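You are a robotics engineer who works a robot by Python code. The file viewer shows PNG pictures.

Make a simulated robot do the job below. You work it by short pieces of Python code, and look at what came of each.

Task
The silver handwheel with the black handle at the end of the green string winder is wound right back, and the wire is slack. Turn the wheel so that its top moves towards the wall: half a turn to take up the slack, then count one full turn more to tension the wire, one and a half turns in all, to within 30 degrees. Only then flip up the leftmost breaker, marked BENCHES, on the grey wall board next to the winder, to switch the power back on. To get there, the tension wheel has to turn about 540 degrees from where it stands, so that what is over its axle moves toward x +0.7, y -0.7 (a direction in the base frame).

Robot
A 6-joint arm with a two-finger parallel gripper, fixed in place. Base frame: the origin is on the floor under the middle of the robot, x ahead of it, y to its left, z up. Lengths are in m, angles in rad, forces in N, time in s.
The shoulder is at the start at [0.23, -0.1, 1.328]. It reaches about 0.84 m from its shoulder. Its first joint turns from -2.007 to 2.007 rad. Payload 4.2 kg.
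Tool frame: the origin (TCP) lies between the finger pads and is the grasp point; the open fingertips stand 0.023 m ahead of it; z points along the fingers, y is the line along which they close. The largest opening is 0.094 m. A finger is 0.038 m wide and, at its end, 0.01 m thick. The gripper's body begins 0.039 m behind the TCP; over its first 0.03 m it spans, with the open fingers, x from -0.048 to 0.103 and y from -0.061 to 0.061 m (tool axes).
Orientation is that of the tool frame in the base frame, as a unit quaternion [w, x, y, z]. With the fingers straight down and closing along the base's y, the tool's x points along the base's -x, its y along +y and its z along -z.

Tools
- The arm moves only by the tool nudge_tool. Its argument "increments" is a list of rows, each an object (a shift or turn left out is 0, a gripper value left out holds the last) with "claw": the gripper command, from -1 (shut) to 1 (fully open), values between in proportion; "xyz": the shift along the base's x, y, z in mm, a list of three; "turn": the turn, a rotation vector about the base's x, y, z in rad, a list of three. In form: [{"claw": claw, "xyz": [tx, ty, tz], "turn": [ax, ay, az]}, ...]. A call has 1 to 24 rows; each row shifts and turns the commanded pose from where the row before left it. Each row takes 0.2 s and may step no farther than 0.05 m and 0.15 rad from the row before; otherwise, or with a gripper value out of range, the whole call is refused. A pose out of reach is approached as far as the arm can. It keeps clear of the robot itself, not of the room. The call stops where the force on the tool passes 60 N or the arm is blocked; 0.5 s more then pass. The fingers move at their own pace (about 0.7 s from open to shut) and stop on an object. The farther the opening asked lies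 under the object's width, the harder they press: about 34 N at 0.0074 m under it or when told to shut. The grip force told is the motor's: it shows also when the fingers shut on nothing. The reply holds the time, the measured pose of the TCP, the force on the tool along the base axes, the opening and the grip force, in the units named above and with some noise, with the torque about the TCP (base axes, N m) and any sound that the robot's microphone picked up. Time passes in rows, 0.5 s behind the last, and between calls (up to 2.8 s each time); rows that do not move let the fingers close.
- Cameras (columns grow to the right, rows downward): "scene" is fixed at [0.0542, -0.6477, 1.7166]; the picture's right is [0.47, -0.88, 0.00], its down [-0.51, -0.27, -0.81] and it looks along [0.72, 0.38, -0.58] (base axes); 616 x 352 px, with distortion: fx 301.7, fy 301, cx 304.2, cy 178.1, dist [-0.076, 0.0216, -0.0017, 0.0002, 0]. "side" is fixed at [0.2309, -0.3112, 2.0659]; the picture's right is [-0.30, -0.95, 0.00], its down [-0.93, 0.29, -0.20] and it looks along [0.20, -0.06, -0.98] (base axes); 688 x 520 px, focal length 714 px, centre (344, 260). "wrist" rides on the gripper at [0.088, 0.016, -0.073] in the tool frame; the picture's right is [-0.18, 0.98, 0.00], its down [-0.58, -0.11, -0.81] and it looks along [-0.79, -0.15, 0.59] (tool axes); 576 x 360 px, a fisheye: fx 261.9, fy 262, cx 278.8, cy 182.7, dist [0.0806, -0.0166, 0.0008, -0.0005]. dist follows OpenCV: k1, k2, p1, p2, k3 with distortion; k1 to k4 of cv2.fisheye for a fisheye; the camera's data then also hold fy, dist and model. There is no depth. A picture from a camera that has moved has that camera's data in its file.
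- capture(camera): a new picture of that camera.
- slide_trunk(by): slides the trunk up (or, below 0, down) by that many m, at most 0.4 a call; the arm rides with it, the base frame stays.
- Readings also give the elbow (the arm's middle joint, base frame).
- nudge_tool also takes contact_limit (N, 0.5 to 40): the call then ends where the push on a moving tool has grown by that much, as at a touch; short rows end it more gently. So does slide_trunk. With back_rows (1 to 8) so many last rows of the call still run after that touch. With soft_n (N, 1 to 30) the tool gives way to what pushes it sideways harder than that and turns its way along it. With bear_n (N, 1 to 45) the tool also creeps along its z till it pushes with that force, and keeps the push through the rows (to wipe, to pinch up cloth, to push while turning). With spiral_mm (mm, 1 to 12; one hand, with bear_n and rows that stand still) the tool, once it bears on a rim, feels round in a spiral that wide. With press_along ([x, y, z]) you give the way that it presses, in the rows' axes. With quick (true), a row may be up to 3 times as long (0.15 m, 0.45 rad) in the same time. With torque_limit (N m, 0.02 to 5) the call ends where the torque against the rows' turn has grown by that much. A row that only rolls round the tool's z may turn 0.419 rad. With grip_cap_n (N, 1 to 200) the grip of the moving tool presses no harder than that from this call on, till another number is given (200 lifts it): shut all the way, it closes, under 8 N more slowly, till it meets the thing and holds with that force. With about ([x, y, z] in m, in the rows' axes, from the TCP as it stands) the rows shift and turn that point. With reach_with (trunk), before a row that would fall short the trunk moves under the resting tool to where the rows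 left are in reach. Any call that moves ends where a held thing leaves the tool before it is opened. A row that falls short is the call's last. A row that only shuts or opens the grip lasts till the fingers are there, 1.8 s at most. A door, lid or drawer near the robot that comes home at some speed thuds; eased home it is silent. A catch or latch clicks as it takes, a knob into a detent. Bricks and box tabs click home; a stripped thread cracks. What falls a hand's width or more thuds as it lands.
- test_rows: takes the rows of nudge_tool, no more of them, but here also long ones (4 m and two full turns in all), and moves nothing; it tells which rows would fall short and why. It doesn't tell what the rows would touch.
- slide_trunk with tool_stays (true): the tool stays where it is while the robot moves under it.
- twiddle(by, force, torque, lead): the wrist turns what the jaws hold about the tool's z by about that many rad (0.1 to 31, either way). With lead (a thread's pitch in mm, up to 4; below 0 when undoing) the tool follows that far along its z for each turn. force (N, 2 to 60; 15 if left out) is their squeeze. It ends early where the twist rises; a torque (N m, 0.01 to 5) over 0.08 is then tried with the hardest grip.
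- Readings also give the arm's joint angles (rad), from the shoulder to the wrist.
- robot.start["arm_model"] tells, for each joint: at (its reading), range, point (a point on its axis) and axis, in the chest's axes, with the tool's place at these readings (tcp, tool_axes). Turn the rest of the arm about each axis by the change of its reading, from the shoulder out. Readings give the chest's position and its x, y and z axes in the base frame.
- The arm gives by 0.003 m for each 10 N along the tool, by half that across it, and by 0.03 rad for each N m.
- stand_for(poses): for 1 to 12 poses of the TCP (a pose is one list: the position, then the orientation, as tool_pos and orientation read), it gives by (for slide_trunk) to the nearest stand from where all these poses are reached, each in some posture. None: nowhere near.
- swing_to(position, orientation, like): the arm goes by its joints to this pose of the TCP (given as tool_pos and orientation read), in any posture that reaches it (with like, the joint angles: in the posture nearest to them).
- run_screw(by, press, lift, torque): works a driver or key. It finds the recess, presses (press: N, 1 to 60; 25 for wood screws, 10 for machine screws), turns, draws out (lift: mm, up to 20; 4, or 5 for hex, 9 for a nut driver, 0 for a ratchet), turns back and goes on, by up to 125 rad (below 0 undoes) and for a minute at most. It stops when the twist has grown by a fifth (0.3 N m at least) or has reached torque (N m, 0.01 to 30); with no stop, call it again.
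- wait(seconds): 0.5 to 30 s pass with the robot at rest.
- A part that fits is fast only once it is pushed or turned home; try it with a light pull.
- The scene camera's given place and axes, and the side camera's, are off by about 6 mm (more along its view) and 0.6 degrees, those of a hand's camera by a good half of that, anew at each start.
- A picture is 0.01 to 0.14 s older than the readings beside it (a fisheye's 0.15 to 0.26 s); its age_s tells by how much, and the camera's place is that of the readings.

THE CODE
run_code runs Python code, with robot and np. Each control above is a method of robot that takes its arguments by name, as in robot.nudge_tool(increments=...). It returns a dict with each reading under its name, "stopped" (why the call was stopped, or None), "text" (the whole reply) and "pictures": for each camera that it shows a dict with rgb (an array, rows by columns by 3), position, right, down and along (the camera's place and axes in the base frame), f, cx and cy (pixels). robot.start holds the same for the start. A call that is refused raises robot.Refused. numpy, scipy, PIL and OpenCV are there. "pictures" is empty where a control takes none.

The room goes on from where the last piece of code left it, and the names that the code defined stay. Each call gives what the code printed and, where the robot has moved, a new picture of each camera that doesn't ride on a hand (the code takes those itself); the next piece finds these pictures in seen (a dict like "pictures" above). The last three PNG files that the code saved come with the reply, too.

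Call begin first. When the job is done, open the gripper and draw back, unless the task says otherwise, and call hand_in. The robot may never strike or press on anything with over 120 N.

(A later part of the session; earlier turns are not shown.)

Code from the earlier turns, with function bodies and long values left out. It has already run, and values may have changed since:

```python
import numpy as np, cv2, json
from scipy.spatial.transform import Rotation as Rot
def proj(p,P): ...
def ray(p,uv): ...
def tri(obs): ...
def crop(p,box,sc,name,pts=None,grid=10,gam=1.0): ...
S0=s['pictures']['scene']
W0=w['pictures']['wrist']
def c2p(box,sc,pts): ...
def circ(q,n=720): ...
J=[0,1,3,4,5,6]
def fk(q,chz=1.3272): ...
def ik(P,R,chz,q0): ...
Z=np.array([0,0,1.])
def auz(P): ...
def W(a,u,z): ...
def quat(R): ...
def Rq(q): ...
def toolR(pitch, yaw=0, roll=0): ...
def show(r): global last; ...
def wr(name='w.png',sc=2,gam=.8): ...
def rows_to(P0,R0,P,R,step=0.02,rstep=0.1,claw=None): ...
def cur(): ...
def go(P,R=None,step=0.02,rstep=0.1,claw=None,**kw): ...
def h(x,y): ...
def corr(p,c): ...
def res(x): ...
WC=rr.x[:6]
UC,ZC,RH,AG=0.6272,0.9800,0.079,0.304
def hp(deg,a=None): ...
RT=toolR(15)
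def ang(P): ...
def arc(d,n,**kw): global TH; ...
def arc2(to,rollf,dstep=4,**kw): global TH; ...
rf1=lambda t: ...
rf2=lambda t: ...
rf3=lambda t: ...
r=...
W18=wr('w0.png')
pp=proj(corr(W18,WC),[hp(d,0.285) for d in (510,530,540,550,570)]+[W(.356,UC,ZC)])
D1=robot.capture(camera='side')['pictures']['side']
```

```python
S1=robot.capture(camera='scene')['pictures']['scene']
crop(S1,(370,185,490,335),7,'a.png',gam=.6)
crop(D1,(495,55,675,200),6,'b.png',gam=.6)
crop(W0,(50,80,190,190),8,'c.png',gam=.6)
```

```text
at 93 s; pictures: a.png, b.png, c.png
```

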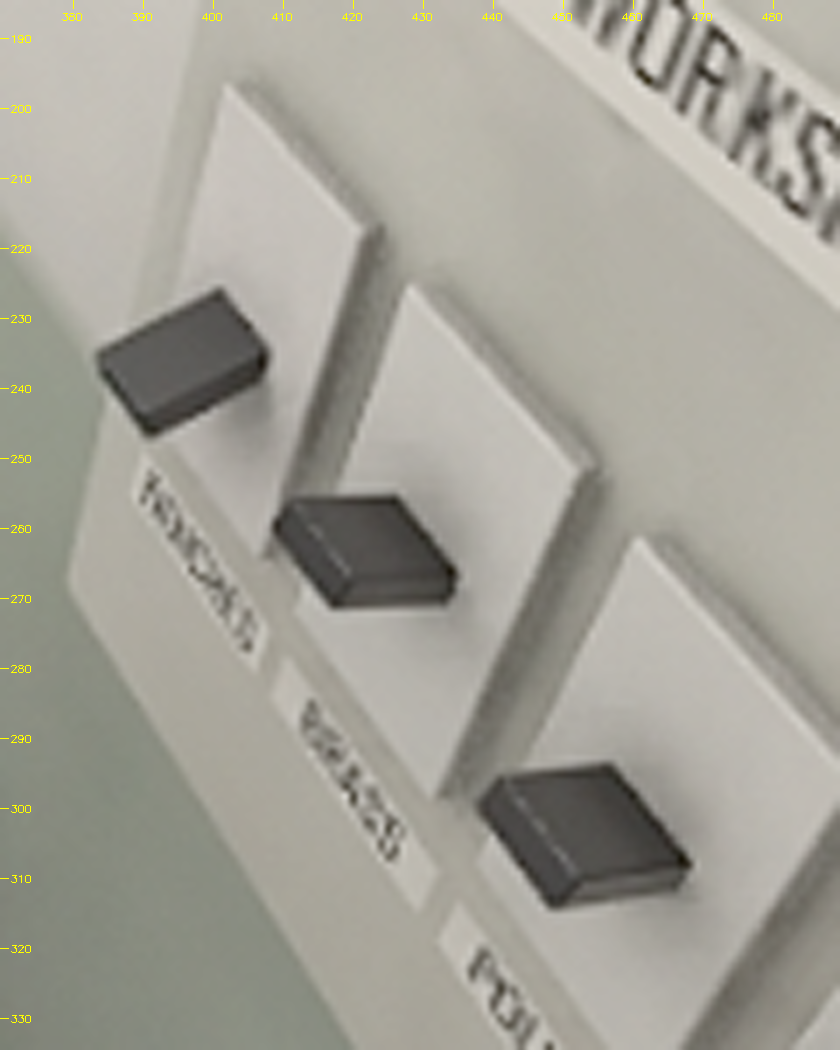

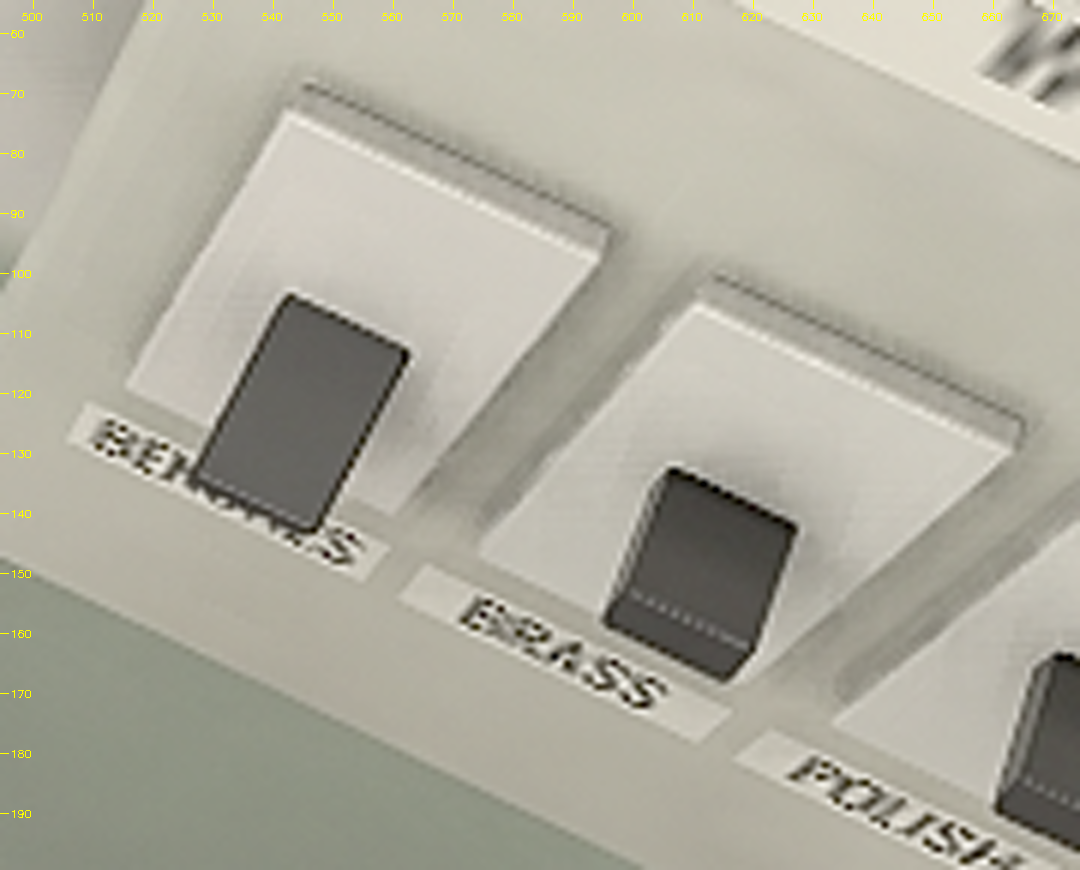

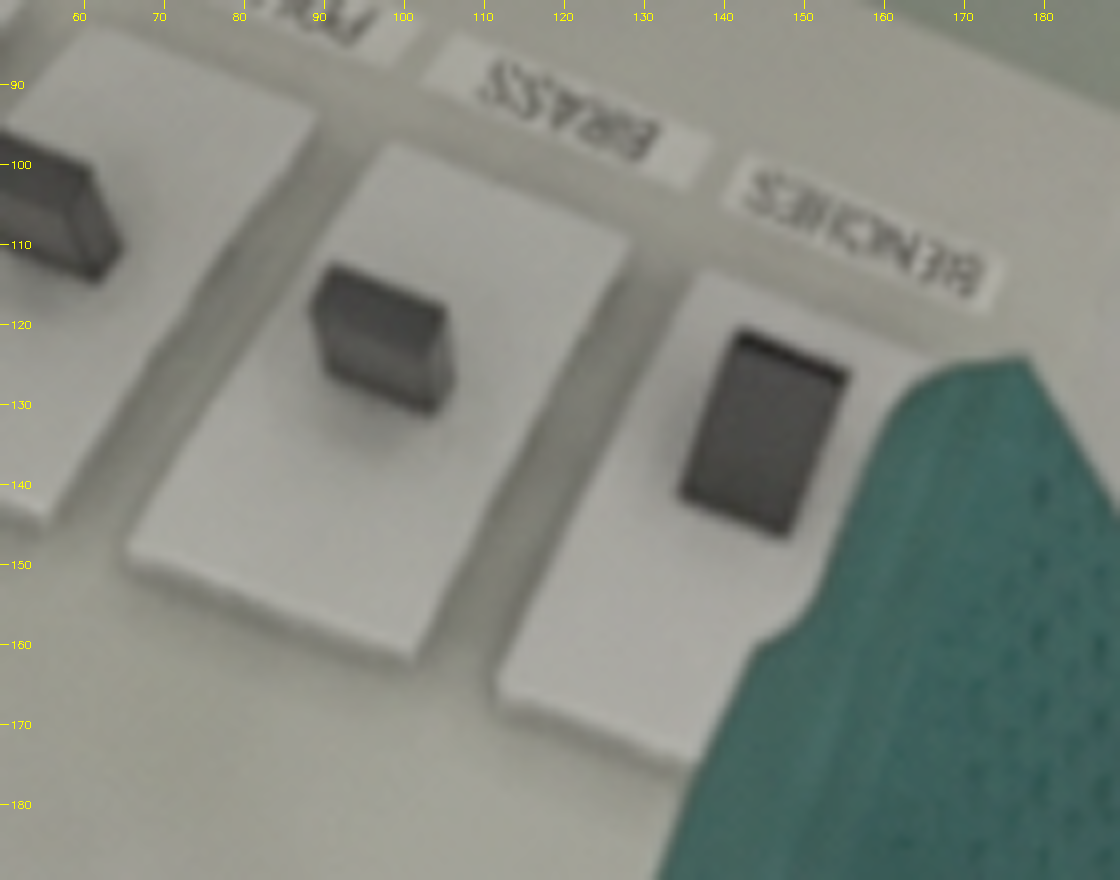

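```python
W0c=corr(W0,WC)
def B(sc=None,si=None,wr_=None):
    o=[]
    if sc: o.append((S1,c2p((370,185),7,[sc])[0]))
    if si: o.append((D1,c2p((495,55),6,[si])[0]))
    if wr_: o.append((W0c,c2p((50,80),8,[wr_])[0]))
    return o
BO={'baseL':B((220,289),(290,295),(788,540)),'baseR':B((267,352),(409,352),(680,495)),'tipL':B((98,355),(197,470),(843,388)),'tipR':B((147,420),(318,527),(735,345)),
'2baseL':B((397,497),(670,467),(435,413)),'2baseR':B((457,575),(797,525),(330,372)),'2tipL':B((292,497),(625,590),(425,358)),'2tipR':B((353,577),(752,647),(312,312)),
'plTR':B((367,232),(600,260),(497,697)),'plBR':B((260,557),(395,515),(700,268)),'2plTL':B((410,285),(698,302),(412,655)),'2plTR':B((583,470),(1012,450),(125,548))}
for k,v in BO.items():
    x,e=tri(v);print(k,auz(x).round(4),e)
def wallR(pitch,yaw=0,roll=0): return Rot.from_rotvec(-Z*np.radians(90+yaw)).as_matrix()@toolR(pitch,0,roll)
print(wallR(0).round(2))
for pitch in (-15,0,15,30):
  for chz in (1.05,1.13,1.2285,1.33):
    out=[]
    for u_,z_ in ((0.66,1.28),(0.745,1.28),(0.745,1.35)):
        q,e=ik(W(-0.11,u_,z_),wallR(pitch),chz,[1.3,.6,0,1.8,0,0,1.5]);out.append((round(float(e),3),q[J].round(2).tolist()))
    print(pitch,chz,out)
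```

```text
baseL [-0.0977  0.7763  1.3351] [0.0014, 0.0014, 0.0024]
baseR [-0.1213  0.7758  1.3352] [0.0013, 0.0011, 0.0023]
tipL [-0.0978  0.7438  1.3212] [0.0014, 0.001, 0.0022]
tipR [-0.1213  0.7445  1.3209] [0.0013, 0.0015, 0.0026]
2baseL [-0.1726  0.777   1.3375] [0.0013, 0.0018, 0.0022]
2baseR [-0.1962  0.7768  1.3378] [0.0012, 0.0016, 0.0026]
2tipL [-0.1724  0.746   1.3496] [0.0018, 0.0022, 0.0033]
2tipR [-0.196   0.7464  1.3494] [0.0016, 0.0021, 0.0033]
plTR [-0.1381  0.7773  1.3914] [0.0022, 0.0024, 0.0038]
plBR [-0.1387  0.7763  1.2754] [0.0011, 0.0018, 0.002]
2plTL [-0.1556  0.7777  1.3901] [0.0016, 0.0017, 0.003]
2plTR [-0.2131  0.7777  1.3911] [0.0014, 0.002, 0.0027]
[[ 0.   -0.71  0.71]
 [ 0.   -0.71 -0.71]
 [ 1.    0.    0.  ]]
-15 1.05 [(0.0, [1.68, 0.2, 2.13, -1.23, -0.65, 2.4]), (0.0, [1.48, 0.32, 1.89, -0.95, -0.71, 2.62]), (0.0, [1.46, 0.22, 1.75, -0.79, -0.56, 2.85])]
-15 1.13 [(0.006, [1.68, 0.4, 2.25, -1.47, -0.71, 2.01]), (0.0, [1.5, 0.5, 1.98, -1.21, -0.83, 2.27]), (0.0, [1.48, 0.34, 1.9, -0.97, -0.73, 2.58])]
-15 1.2285 [(0.038, [1.67, 0.58, 2.3, -1.47, -0.7, 1.84]), (0.01, [1.51, 0.76, 2.01, -1.47, -0.87, 1.9]), (0.0, [1.51, 0.59, 2.0, -1.32, -0.85, 2.12])]
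-15 1.33 [(0.066, [1.69, 0.83, 2.24, -1.47, -0.64, 1.69]), (0.036, [1.5, 0.97, 1.95, -1.47, -0.86, 1.8]), (0.019, [1.51, 0.82, 2.0, -1.47, -0.87, 1.86])]
0 1.05 [(0.0, [1.66, 0.07, 2.06, -0.96, -0.35, 2.69]), (0.0, [1.46, 0.22, 1.83, -0.73, -0.37, 2.82]), (0.0, [1.45, 0.17, 1.66, -0.68, -0.2, 2.98])]
0 1.13 [(0.0, [1.68, 0.22, 2.22, -1.09, -0.5, 2.39]), (0.0, [1.47, 0.35, 1.97, -0.84, -0.55, 2.61]), (0.0, [1.46, 0.24, 1.85, -0.74, -0.4, 2.8])]
0 1.2285 [(0.0, [1.7, 0.54, 2.33, -1.37, -0.63, 1.91]), (0.0, [1.5, 0.58, 2.06, -1.07, -0.73, 2.26]), (0.0, [1.48, 0.4, 2.01, -0.9, -0.61, 2.52])]
0 1.33 [(0.018, [1.7, 0.83, 2.31, -1.47, -0.64, 1.64]), (0.0, [1.52, 0.9, 2.04, -1.35, -0.81, 1.87]), (0.0, [1.51, 0.68, 2.07, -1.16, -0.76, 2.14])]
15 1.05 [(0.0, [1.62, 0.01, 1.94, -0.8, -0.0, 2.86]), (0.0, [1.43, 0.19, 1.71, -0.62, -0.0, 2.95]), (0.014, [1.43, 0.16, 1.54, -0.62, 0.14, 3.0])]
15 1.13 [(0.0, [1.63, 0.11, 2.13, -0.82, -0.2, 2.65]), (0.0, [1.44, 0.26, 1.89, -0.64, -0.21, 2.79]), (0.0, [1.43, 0.19, 1.74, -0.62, -0.03, 2.93])]
15 1.2285 [(0.0, [1.64, 0.33, 2.28, -0.93, -0.43, 2.34]), (0.0, [1.45, 0.44, 2.03, -0.72, -0.45, 2.58]), (0.0, [1.44, 0.31, 1.94, -0.66, -0.28, 2.74])]
15 1.33 [(0.0, [1.67, 0.66, 2.34, -1.14, -0.61, 1.95]), (0.0, [1.47, 0.7, 2.07, -0.86, -0.64, 2.32]), (0.0, [1.45, 0.51, 2.05, -0.76, -0.51, 2.51])]
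30 1.05 [(0.0, [1.57, 0.02, 1.78, -0.71, 0.36, 2.97]), (0.005, [1.4, 0.2, 1.55, -0.55, 0.36, 3.0]), (0.027, [1.37, 0.18, 1.39, -0.51, 0.5, 3.0])]
30 1.13 [(0.0, [1.56, 0.07, 2.0, -0.66, 0.15, 2.8]), (0.0, [1.39, 0.25, 1.75, -0.52, 0.16, 2.9]), (0.002, [1.4, 0.21, 1.57, -0.55, 0.34, 3.0])]
30 1.2285 [(0.0, [1.56, 0.22, 2.19, -0.66, -0.12, 2.59]), (0.0, [1.39, 0.37, 1.93, -0.52, -0.1, 2.75]), (0.0, [1.39, 0.28, 1.81, -0.52, 0.08, 2.86])]
30 1.33 [(0.0, [1.57, 0.47, 2.28, -0.72, -0.39, 2.35]), (0.0, [1.4, 0.58, 2.01, -0.56, -0.35, 2.6]), (0.0, [1.39, 0.43, 1.97, -0.53, -0.18, 2.7])]
at 93 s; pictures: none, as the robot has not moved
```

```python
q0=np.array(last['joint angles']);chz=last['chest position'][2]
Pa=W(0.12,0.60,1.25);Ra=wallR(20,-65)
qa,e=ik(Pa,Ra,chz,q0);print(qa.round(2),e)
Pb=W(-0.1095,0.655,1.31);Rb=wallR(8)
qb,e=ik(Pb,Rb,chz,[1.6,.5,0,2.2,-1.1,-.6,2.2]);print(qb.round(2),e)
for qs,qe in ((q0,qa),(qa,qb)):
  for t in np.linspace(0,1,7):
    p,r_,pts=fk(qs+(qe-qs)*t,chz)
    cam=p+r_@np.array([.1,.016,-.073]);tip=p+r_@np.array([0,0,.023])
    print(round(t,2),'tip',auz(tip).round(2),'cam',auz(cam).round(2),'elb',auz(pts[2]).round(2),'j4',auz(pts[3]).round(2),'j5',auz(pts[4]).round(2))
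print('mast cam',auz(S0['position']))
```

```text
[ 1.41  0.43  0.    2.31 -1.31  0.3   1.89] 1.5328155786807636e-09
[ 1.68  0.31  0.    2.3  -1.06 -0.48  2.28] 6.182473604240951e-15
0.0 tip [0.24 0.62 1.03] cam [0.17 0.64 1.15] elb [-0.01  0.55  1.33] j4 [-0.03  0.6   1.1 ] j5 [0.04 0.62 1.08]
0.17 tip [0.21 0.63 1.07] cam [0.15 0.65 1.19] elb [-0.02  0.53  1.37] j4 [-0.04  0.59  1.14] j5 [0.02 0.62 1.12]
0.33 tip [0.19 0.64 1.11] cam [0.13 0.65 1.23] elb [-0.03  0.51  1.41] j4 [-0.06  0.58  1.18] j5 [0.01 0.61 1.16]
0.5 tip [0.18 0.64 1.14] cam [0.11 0.64 1.27] elb [-0.03  0.48  1.44] j4 [-0.07  0.56  1.22] j5 [-0.01  0.6   1.21]
0.67 tip [0.16 0.63 1.18] cam [0.1  0.63 1.3 ] elb [-0.03  0.45  1.48] j4 [-0.08  0.54  1.26] j5 [-0.02  0.58  1.24]
0.83 tip [0.15 0.62 1.21] cam [0.09 0.62 1.34] elb [-0.03  0.42  1.51] j4 [-0.09  0.51  1.3 ] j5 [-0.03  0.56  1.28]
1.0 tip [0.14 0.61 1.24] cam [0.08 0.6  1.37] elb [-0.01  0.38  1.53] j4 [-0.09  0.48  1.33] j5 [-0.03  0.53  1.31]
0.0 tip [0.14 0.61 1.24] cam [0.08 0.6  1.37] elb [-0.01  0.38  1.53] j4 [-0.09  0.48  1.33] j5 [-0.03  0.53  1.31]
0.17 tip [0.11 0.63 1.25] cam [0.05 0.61 1.37] elb [-0.02  0.37  1.53] j4 [-0.1   0.47  1.34] j5 [-0.04  0.52  1.31]
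0.33 tip [0.07 0.66 1.25] cam [0.02 0.62 1.38] elb [-0.02  0.36  1.54] j4 [-0.11  0.46  1.34] j5 [-0.06  0.52  1.32]
0.5 tip [0.03 0.67 1.26] cam [-0.02  0.63  1.39] elb [-0.02  0.35  1.54] j4 [-0.11  0.45  1.35] j5 [-0.07  0.51  1.32]
0.67 tip [-0.02  0.68  1.28] cam [-0.05  0.62  1.4 ] elb [-0.02  0.34  1.54] j4 [-0.12  0.44  1.35] j5 [-0.08  0.5   1.33]
0.83 tip [-0.06  0.68  1.29] cam [-0.09  0.61  1.41] elb [-0.02  0.33  1.55] j4 [-0.13  0.43  1.36] j5 [-0.1   0.49  1.33]
1.0 tip [-0.11  0.68  1.31] cam [-0.13  0.6   1.42] elb [-0.02  0.32  1.55] j4 [-0.14  0.42  1.37] j5 [-0.11  0.48  1.33]
mast cam [-0.41966787  0.49631825  1.7166    ]
at 93 s; pictures: none, as the robot has not moved
```

```python
r=robot.swing_to(position=list(map(float,Pa)),orientation=quat(Ra),like=list(map(float,qa)));show(r)
if not r['stopped']:
    r=robot.swing_to(position=list(map(float,Pb)),orientation=quat(Rb),like=list(map(float,qb)));show(r)
show(robot.wait(seconds=.5))
V1=wr('w1.png')
go(W(-0.1095,0.68,1.27),Rb)
show(robot.wait(seconds=.5))
V2=wr('w2.png')
show(robot.nudge_tool(increments=[{'claw':-1},{'claw':-1}]))
V3=wr('w3.png')
```

```text
stopped None | auz [0.1205 0.6008 1.2505] F(auz) [-0.3  0.1  0.9] M(auz) [-0.04 -0.01 -0.02] gap 0.066 gf 0.1 q [1.407, 0.431, 0.0, 2.309, -1.307, 0.297, 1.901] chz 1.2285 t 94.6
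stopped None | auz [-0.1111  0.6546  1.3096] F(auz) [0.3 0.  0.6] M(auz) [ 0.01  0.03 -0.02] gap 0.066 gf 0.1 q [1.682, 0.311, 0.0, 2.295, -1.056, -0.475, 2.283] chz 1.2285 t 96.3
stopped None | auz [-0.1107  0.6546  1.3098] F(auz) [ 0.6 -0.1 -1.3] M(auz) [-0.01  0.03  0.03] gap 0.066 gf 0.0 q [1.681, 0.309, 0.0, 2.295, -1.056, -0.475, 2.285] chz 1.2285 t 96.8
   > mean force: [-0.18, -0.01, -0.19]
stopped None | auz [-0.1072  0.6814  1.2696] F(auz) [-0.8 -0.5  0.1] M(auz) [-0.01  0.02 -0.01] gap 0.066 gf 0.0 q [1.616, 0.449, 0.0, 2.264, -1.065, -0.578, 2.208] chz 1.2285 t 97.8
   > joints allow a turn about the tool's z of: [0.698, -5.061]
stopped None | auz [-0.1073  0.6812  1.2695] F(auz) [-1.  -0.7 -0.3] M(auz) [-0.01 -0.01  0.  ] gap 0.066 gf 0.1 q [1.616, 0.447, 0.0, 2.264, -1.063, -0.578, 2.208] chz 1.2285 t 98.3
   > mean force: [0.21, 0.42, 0.35]
stopped None | auz [-0.1078  0.6802  1.2686] F(auz) [-0.6 -0.4 -0.5] M(auz) [-0.01  0.01  0.01] gap 0.0 gf 6.9 q [1.62, 0.45, 0.0, 2.264, -1.07, -0.576, 2.21] chz 1.2285 t 100.8
   > mean force: [-0.14, 0.07, -0.05]
   > joints allow a turn about the tool's z of: [0.698, -5.061]
at 101 s; pictures: scene, side, w1.png, w2.png, w3.png
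```

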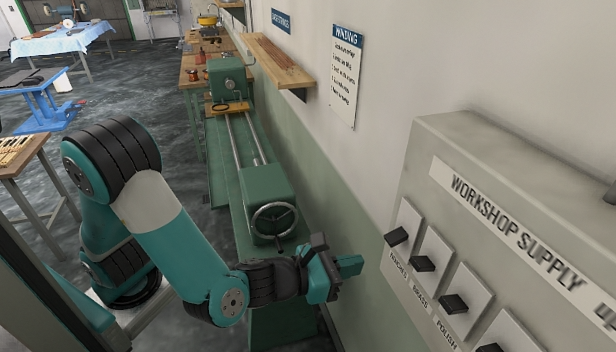

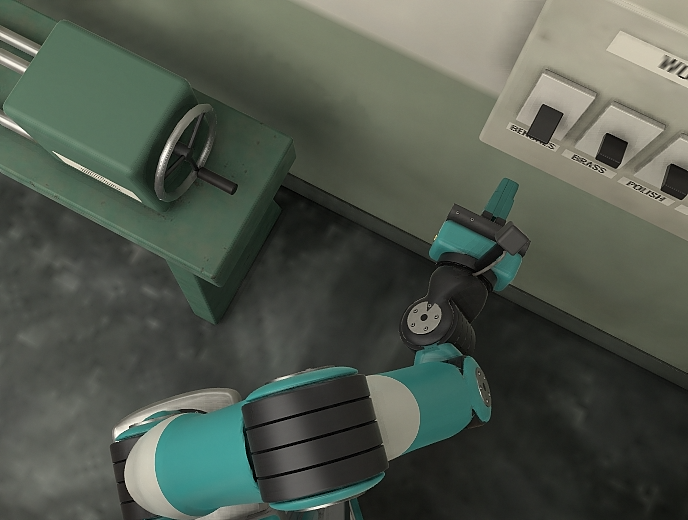

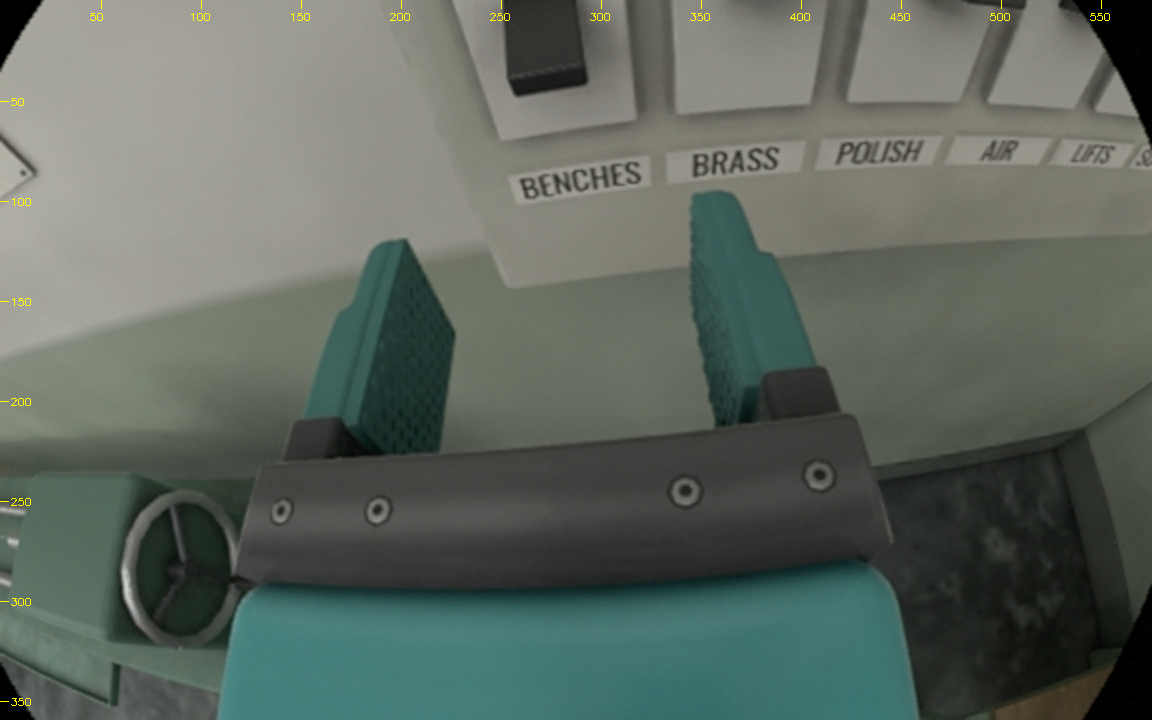

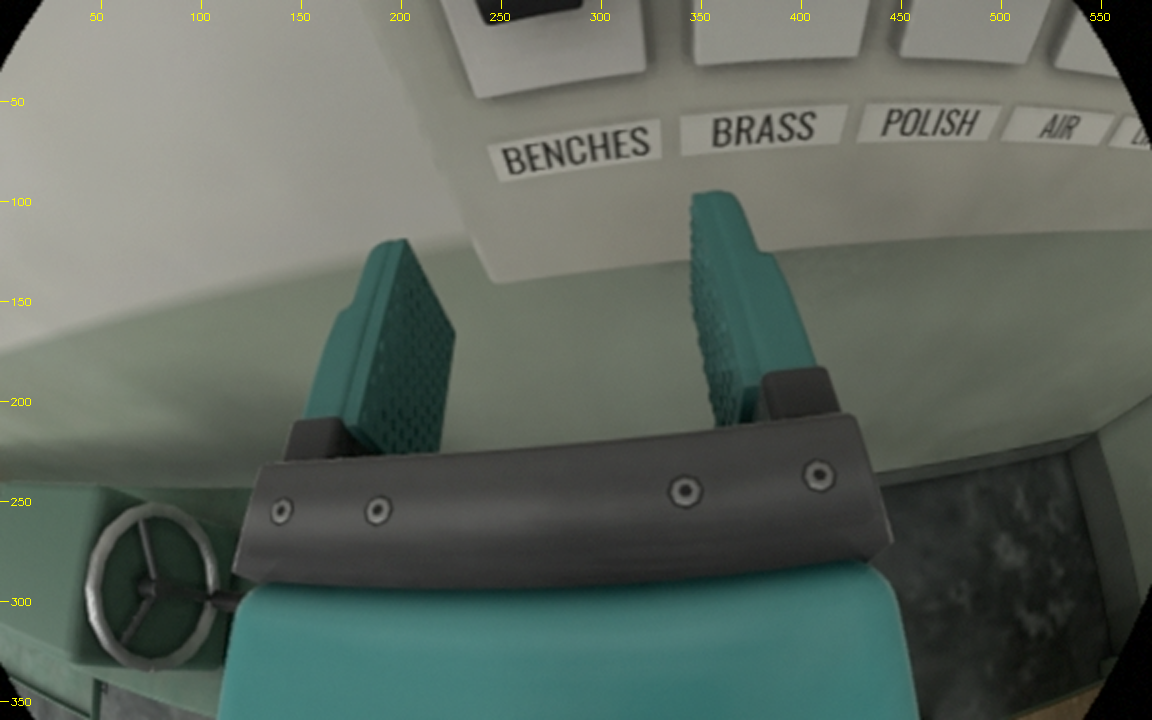

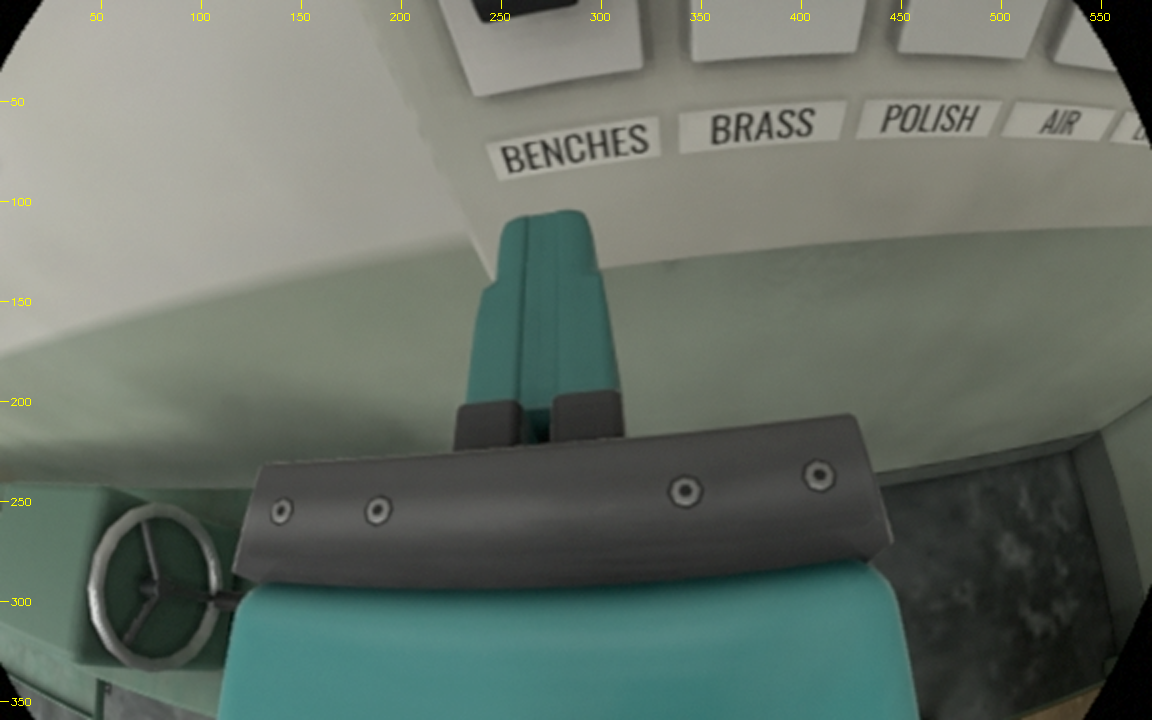

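```python
go(W(-0.085,0.69,1.385),wallR(8))
show(robot.wait(seconds=.5))
V4=wr('w1.png')
crop(V4,(200,20,380,160),6,'a.png',gam=.6)
crop(V1,(220,0,340,90),9,'b.png',gam=.6)
```

```text
stopped None | auz [-0.0864  0.6906  1.3871] F(auz) [-0.4  0.1 -0.7] M(auz) [ 0.01 -0.01  0.02] gap 0.0 gf 7.1 q [1.51, 0.14, 0.0, 2.133, -0.784, -0.384, 2.66] chz 1.2285 t 102.5
   > joints allow a turn about the tool's z of: [0.349, -5.585]
stopped None | auz [-0.0864  0.6904  1.3869] F(auz) [ 0.1  0.  -0.6] M(auz) [ 0.01 -0.05 -0.01] gap 0.0 gf 7.2 q [1.511, 0.14, 0.0, 2.135, -0.785, -0.384, 2.658] chz 1.2285 t 103.0
   > mean force: [0.2, 0.15, -0.25]
at 103 s; pictures: scene, side, w1.png, a.png, b.png
```

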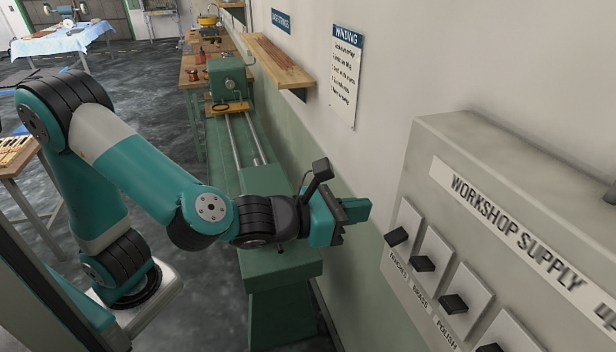

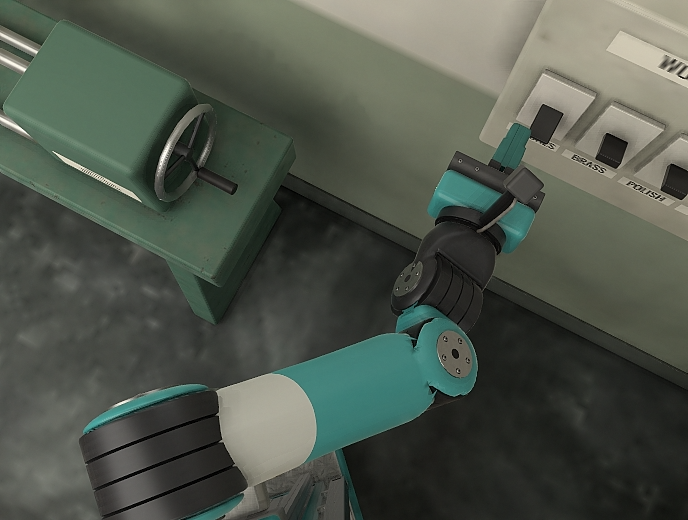

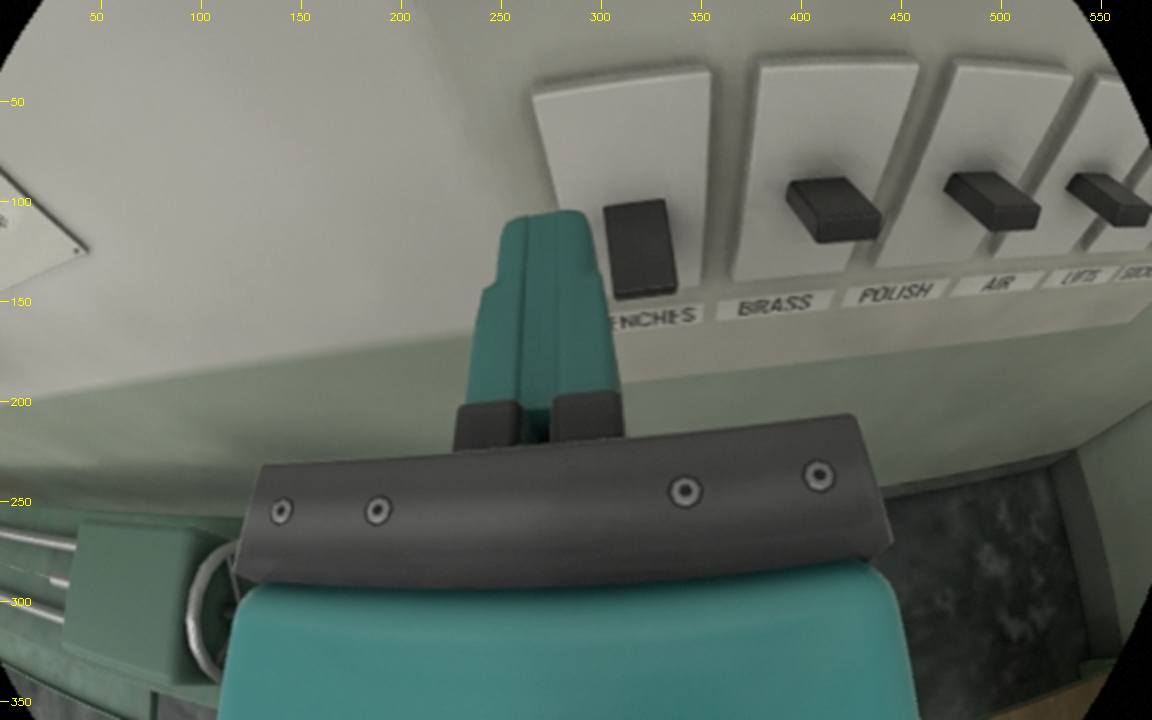

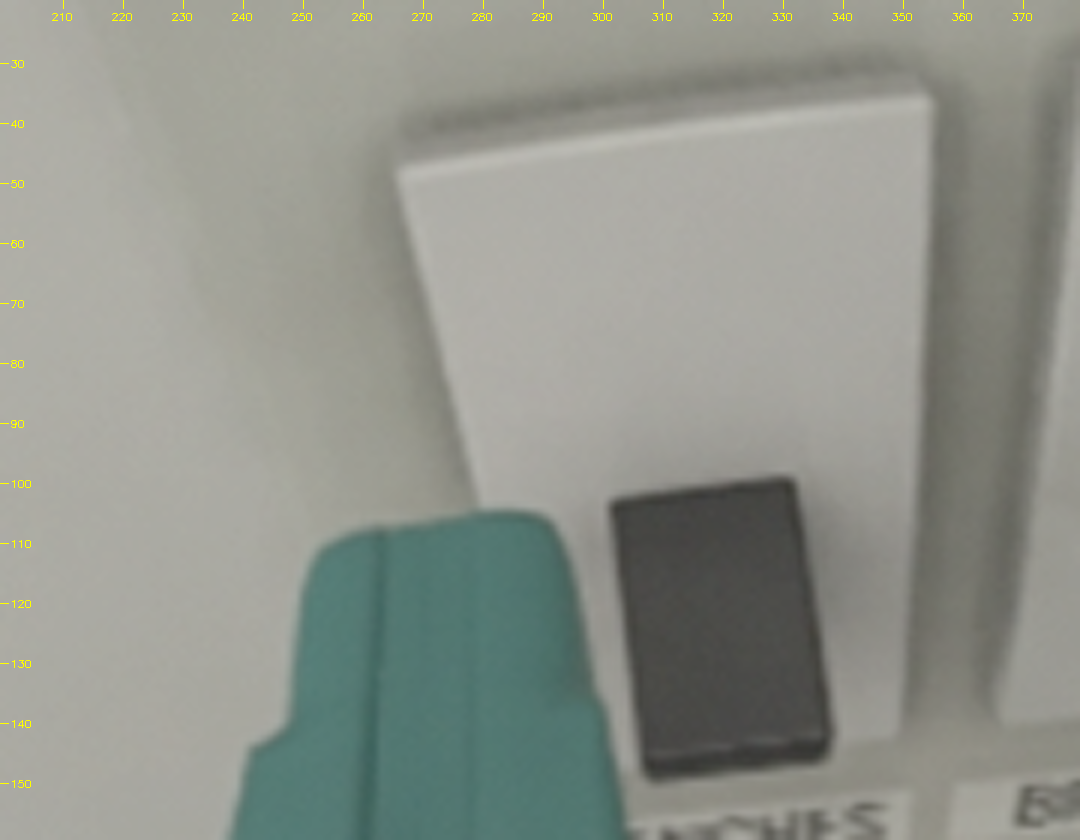

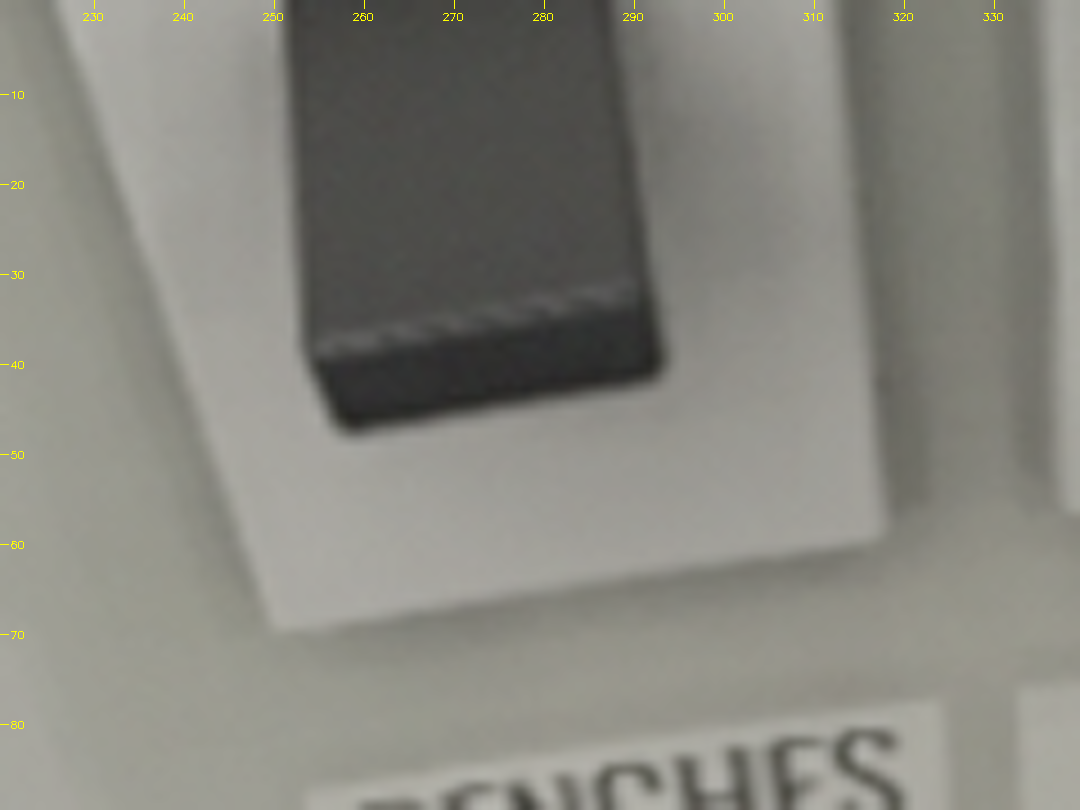

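```python
V1c,V2c,V4c=[corr(v,WC) for v in (V1,V2,V4)]
a4=lambda x,y:(V4c,c2p((200,20),6,[(x,y)])[0]); a1=lambda x,y:(V1c,c2p((220,0),9,[(x,y)])[0]); a0=lambda x,y:(W0c,c2p((50,80),8,[(x,y)])[0])
for k,v in {'tipL':[a4(640,760),a1(305,355),a0(843,388)],'tipR':[a4(832,735),a1(650,290),a0(735,345)],
 'botL':[a4(645,784),a1(340,436),(V2c,h(486,26)),a0(850,372)],'botR':[a4(830,760),a1(667,378),(V2c,h(584,7)),a0(740,327)],
 'plBR':[a4(900,735),a1(888,537),(V2c,h(647,70)),a0(700,268)],'baseL':[a4(609,499),a0(788,540)],'baseR':[a4(795,476),a0(680,495)]}.items():
    x,e=tri(v);print(k,auz(x).round(4),e)
# fingertip top edge in the tool frame
o,d=ray(V4c,c2p((200,20),6,[(432,522)])[0]);P0,R0=cur();o=R0.T@(o-P0);d=R0.T@d
print('finger top corner',(o+d*(0.023-o[2])/d[2]).round(4),(o+d*(0.019-o[0])/d[0]).round(4))
RB=wallR(4)
go(W(-0.109,0.69,1.275),RB)
go(W(-0.109,0.70,1.275),RB)
```

```text
tipL [-0.0959  0.7521  1.3179] [0.0012, 0.0008, 0.0018]
tipR [-0.1205  0.7538  1.3167] [0.0007, 0.0006, 0.0012]
botL [-0.0961  0.7547  1.3095] [0.001, 0.0008, 0.0002, 0.0013]
botR [-0.121   0.7557  1.3089] [0.0005, 0.0007, 0.0006, 0.0006]
plBR [-0.1386  0.7883  1.2674] [0.0009, 0.0007, 0.0008, 0.0011]
baseL [-0.0961  0.7946  1.3242] [0.0013, 0.0013]
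baseR [-0.123   0.8054  1.3143] [0.0001, 0.0001]
finger top corner [ 0.0193 -0.0018  0.023 ] [ 0.019  -0.0019  0.0234]
stopped None | auz [-0.1069  0.6891  1.2733] F(auz) [-0.6 -0.1  0.9] M(auz) [ 0.01 -0.03 -0.03] gap 0.0 gf 6.4 q [1.607, 0.503, 0.0, 2.244, -1.152, -0.649, 2.135] chz 1.2286 t 104.6
   > joints allow a turn about the tool's z of: [0.873, -5.061]
stopped None | auz [-0.1092  0.701   1.2765] F(auz) [-0.1 -1.3 -0.7] M(auz) [-0.03  0.   -0.01] gap 0.0 gf 7.1 q [1.588, 0.504, 0.0, 2.197, -1.108, -0.635, 2.197] chz 1.2285 t 105.3
   > joints allow a turn about the tool's z of: [0.698, -5.061]
at 105 s; pictures: scene, side
```

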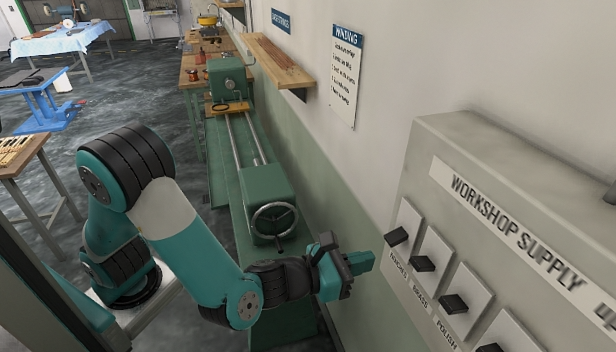

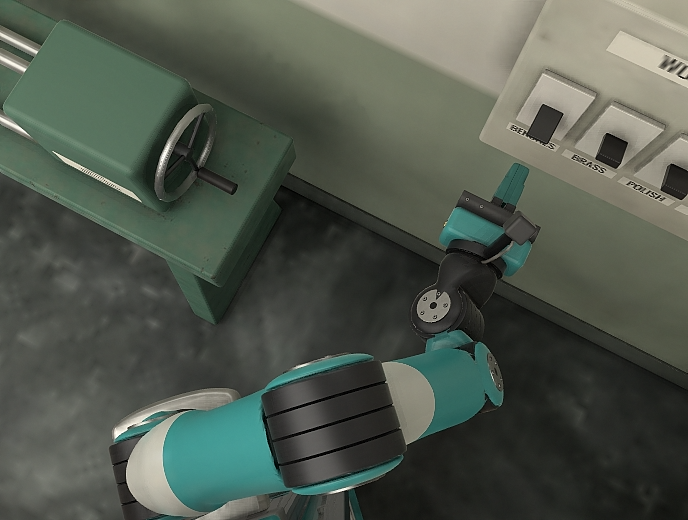

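```python
r=go(W(-0.1087,0.742,1.275),RB,step=0.007,contact_limit=4)
r=go(W(-0.1087,0.742,1.280),RB,step=0.005,contact_limit=4)
V5=wr('w1.png')
r=go(W(-0.1087,0.742,1.300),RB,step=0.002,contact_limit=3)
V6=wr('w2.png')
S2=robot.capture(camera='scene')['pictures']['scene']
crop(S2,(330,185,490,335),6,'a.png',gam=.6)
```

```text
stopped None | auz [-0.109  0.742  1.273] F(auz) [-0.6 -0.1 -1.3] M(auz) [ 0.04  0.01 -0.01] gap 0.0 gf 6.6 q [1.497, 0.553, 0.0, 2.068, -0.988, -0.668, 2.328] chz 1.2285 t 107.4
   > joints allow a turn about the tool's z of: [0.698, -5.236]
stopped None | auz [-0.1103  0.7423  1.2791] F(auz) [-0.   0.4 -0.1] M(auz) [-0.02 -0.01 -0.03] gap 0.0 gf 6.3 q [1.492, 0.527, 0.0, 2.073, -0.962, -0.668, 2.36] chz 1.2285 t 108.1
   > joints allow a turn about the tool's z of: [0.524, -5.236]
stopped stopped in row 9: the force on the tool changed by as much as was asked; the commanded pose now lies on the row's line, as far along as the tool got | auz [-0.1092  0.7412  1.293 ] F(auz) [-0.4 -0.9 -0.4] M(auz) [ 0.01 -0.    0.  ] gap 0.0 gf 6.6 q [1.487, 0.494, 0.0, 2.066, -0.932, -0.648, 2.403] chz 1.2285 t 110.3
   > joints allow a turn about the tool's z of: [0.524, -5.411]
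   > stopped in row 9: the force on the tool changed by as much as was asked; the commanded pose now lies on the row's line, as far along as the tool got
at 110 s; pictures: scene, side, w1.png, w2.png, a.png
```

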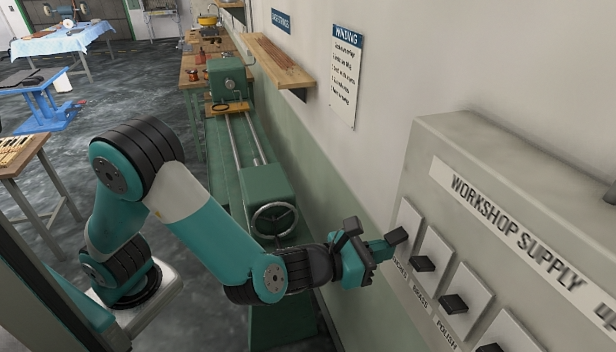

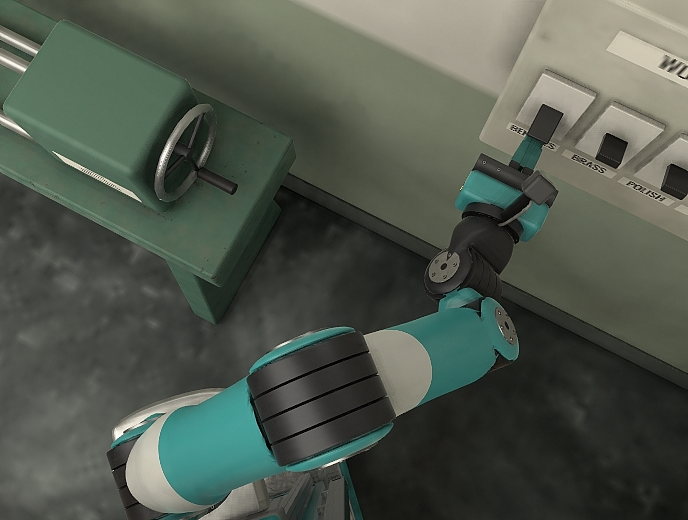

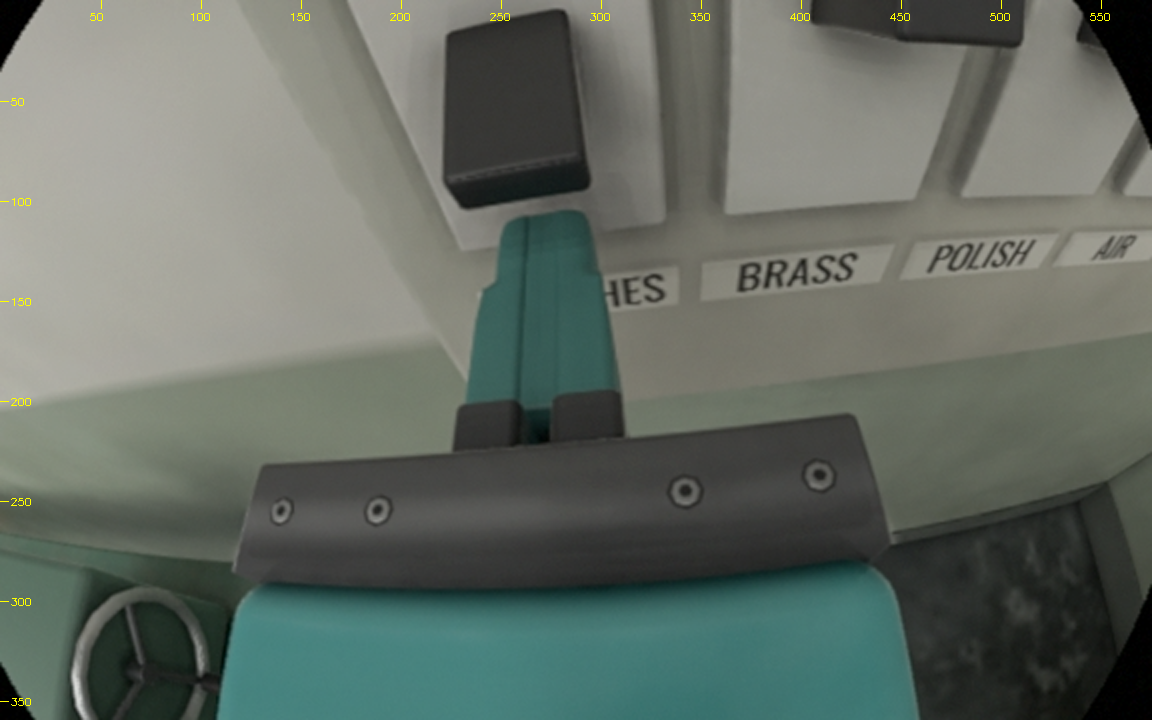

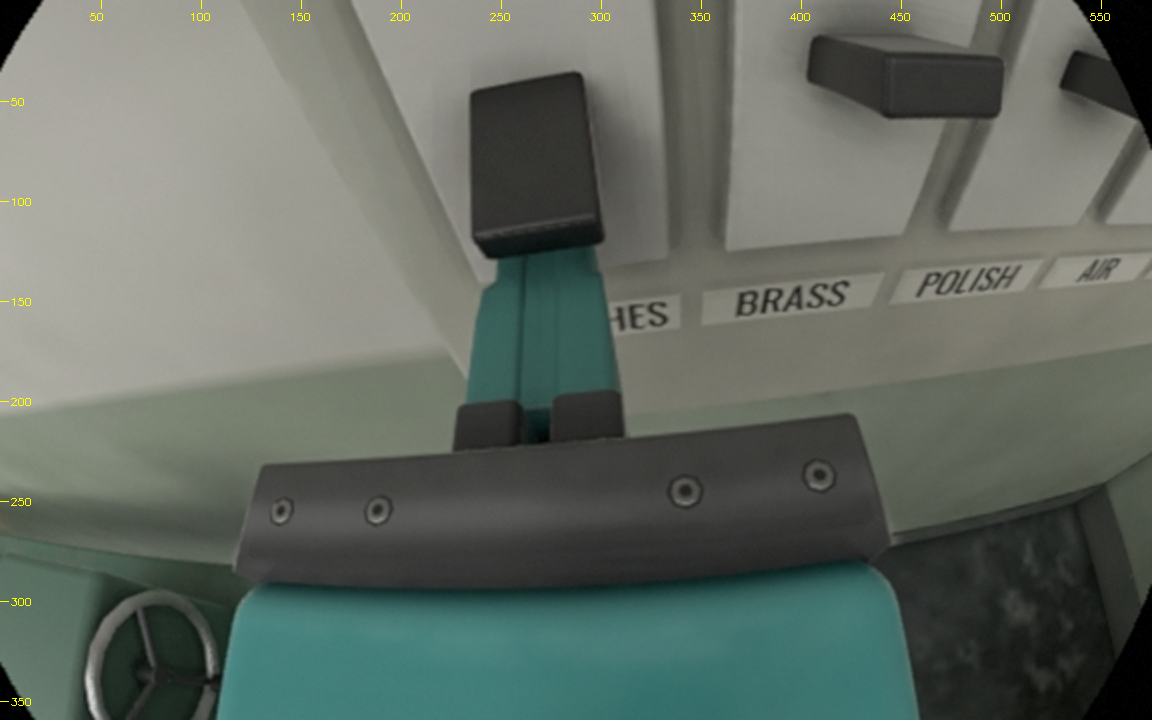

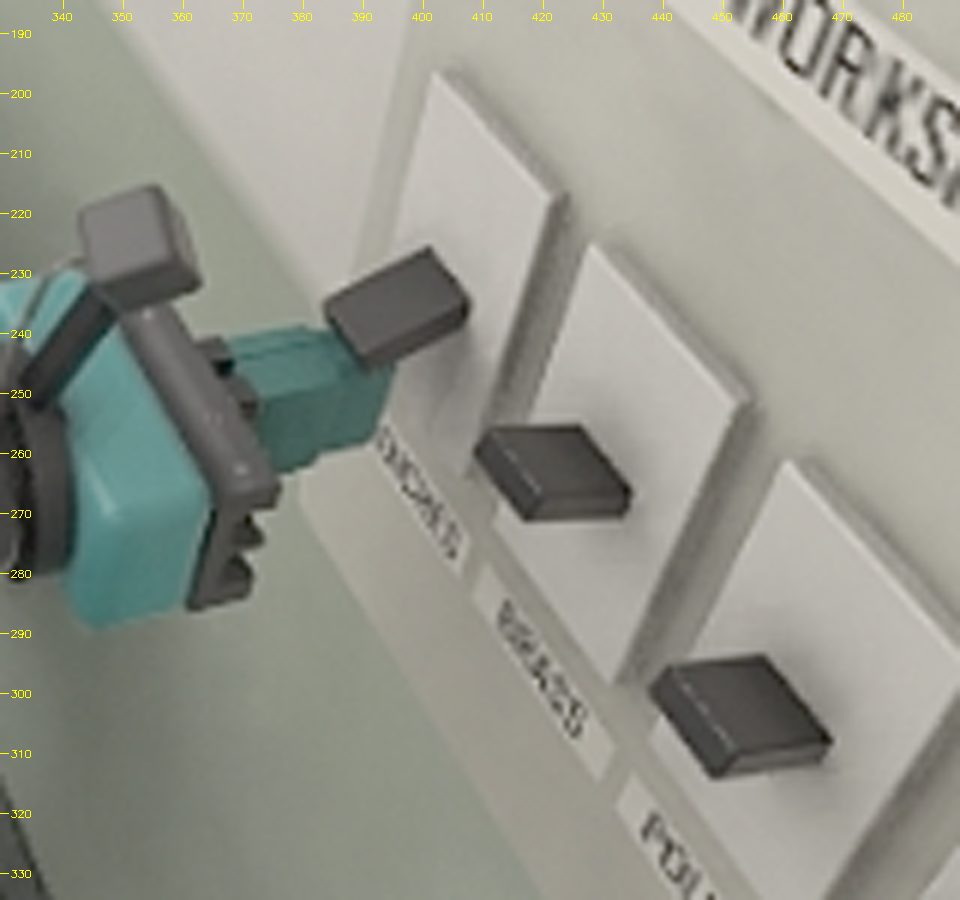

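```python
r=go(W(-0.1087,0.742,1.314),RB,step=0.002,contact_limit=20)
V7=wr('w2.png')
S2=robot.capture(camera='scene')['pictures']['scene']
crop(S2,(330,185,490,335),6,'a.png',gam=.6)
```

```text
stopped None | auz [-0.1089  0.7425  1.3141] F(auz) [-0.5  0.1 -2.2] M(auz) [ 0.08  0.06 -0.02] gap 0.0 gf 6.7 q [1.48, 0.442, 0.0, 2.046, -0.885, -0.6, 2.48] chz 1.2285 t 113.0
   > joints allow a turn about the tool's z of: [0.524, -5.411]
   > heard: click
at 113 s; pictures: scene, side, w2.png, a.png
```

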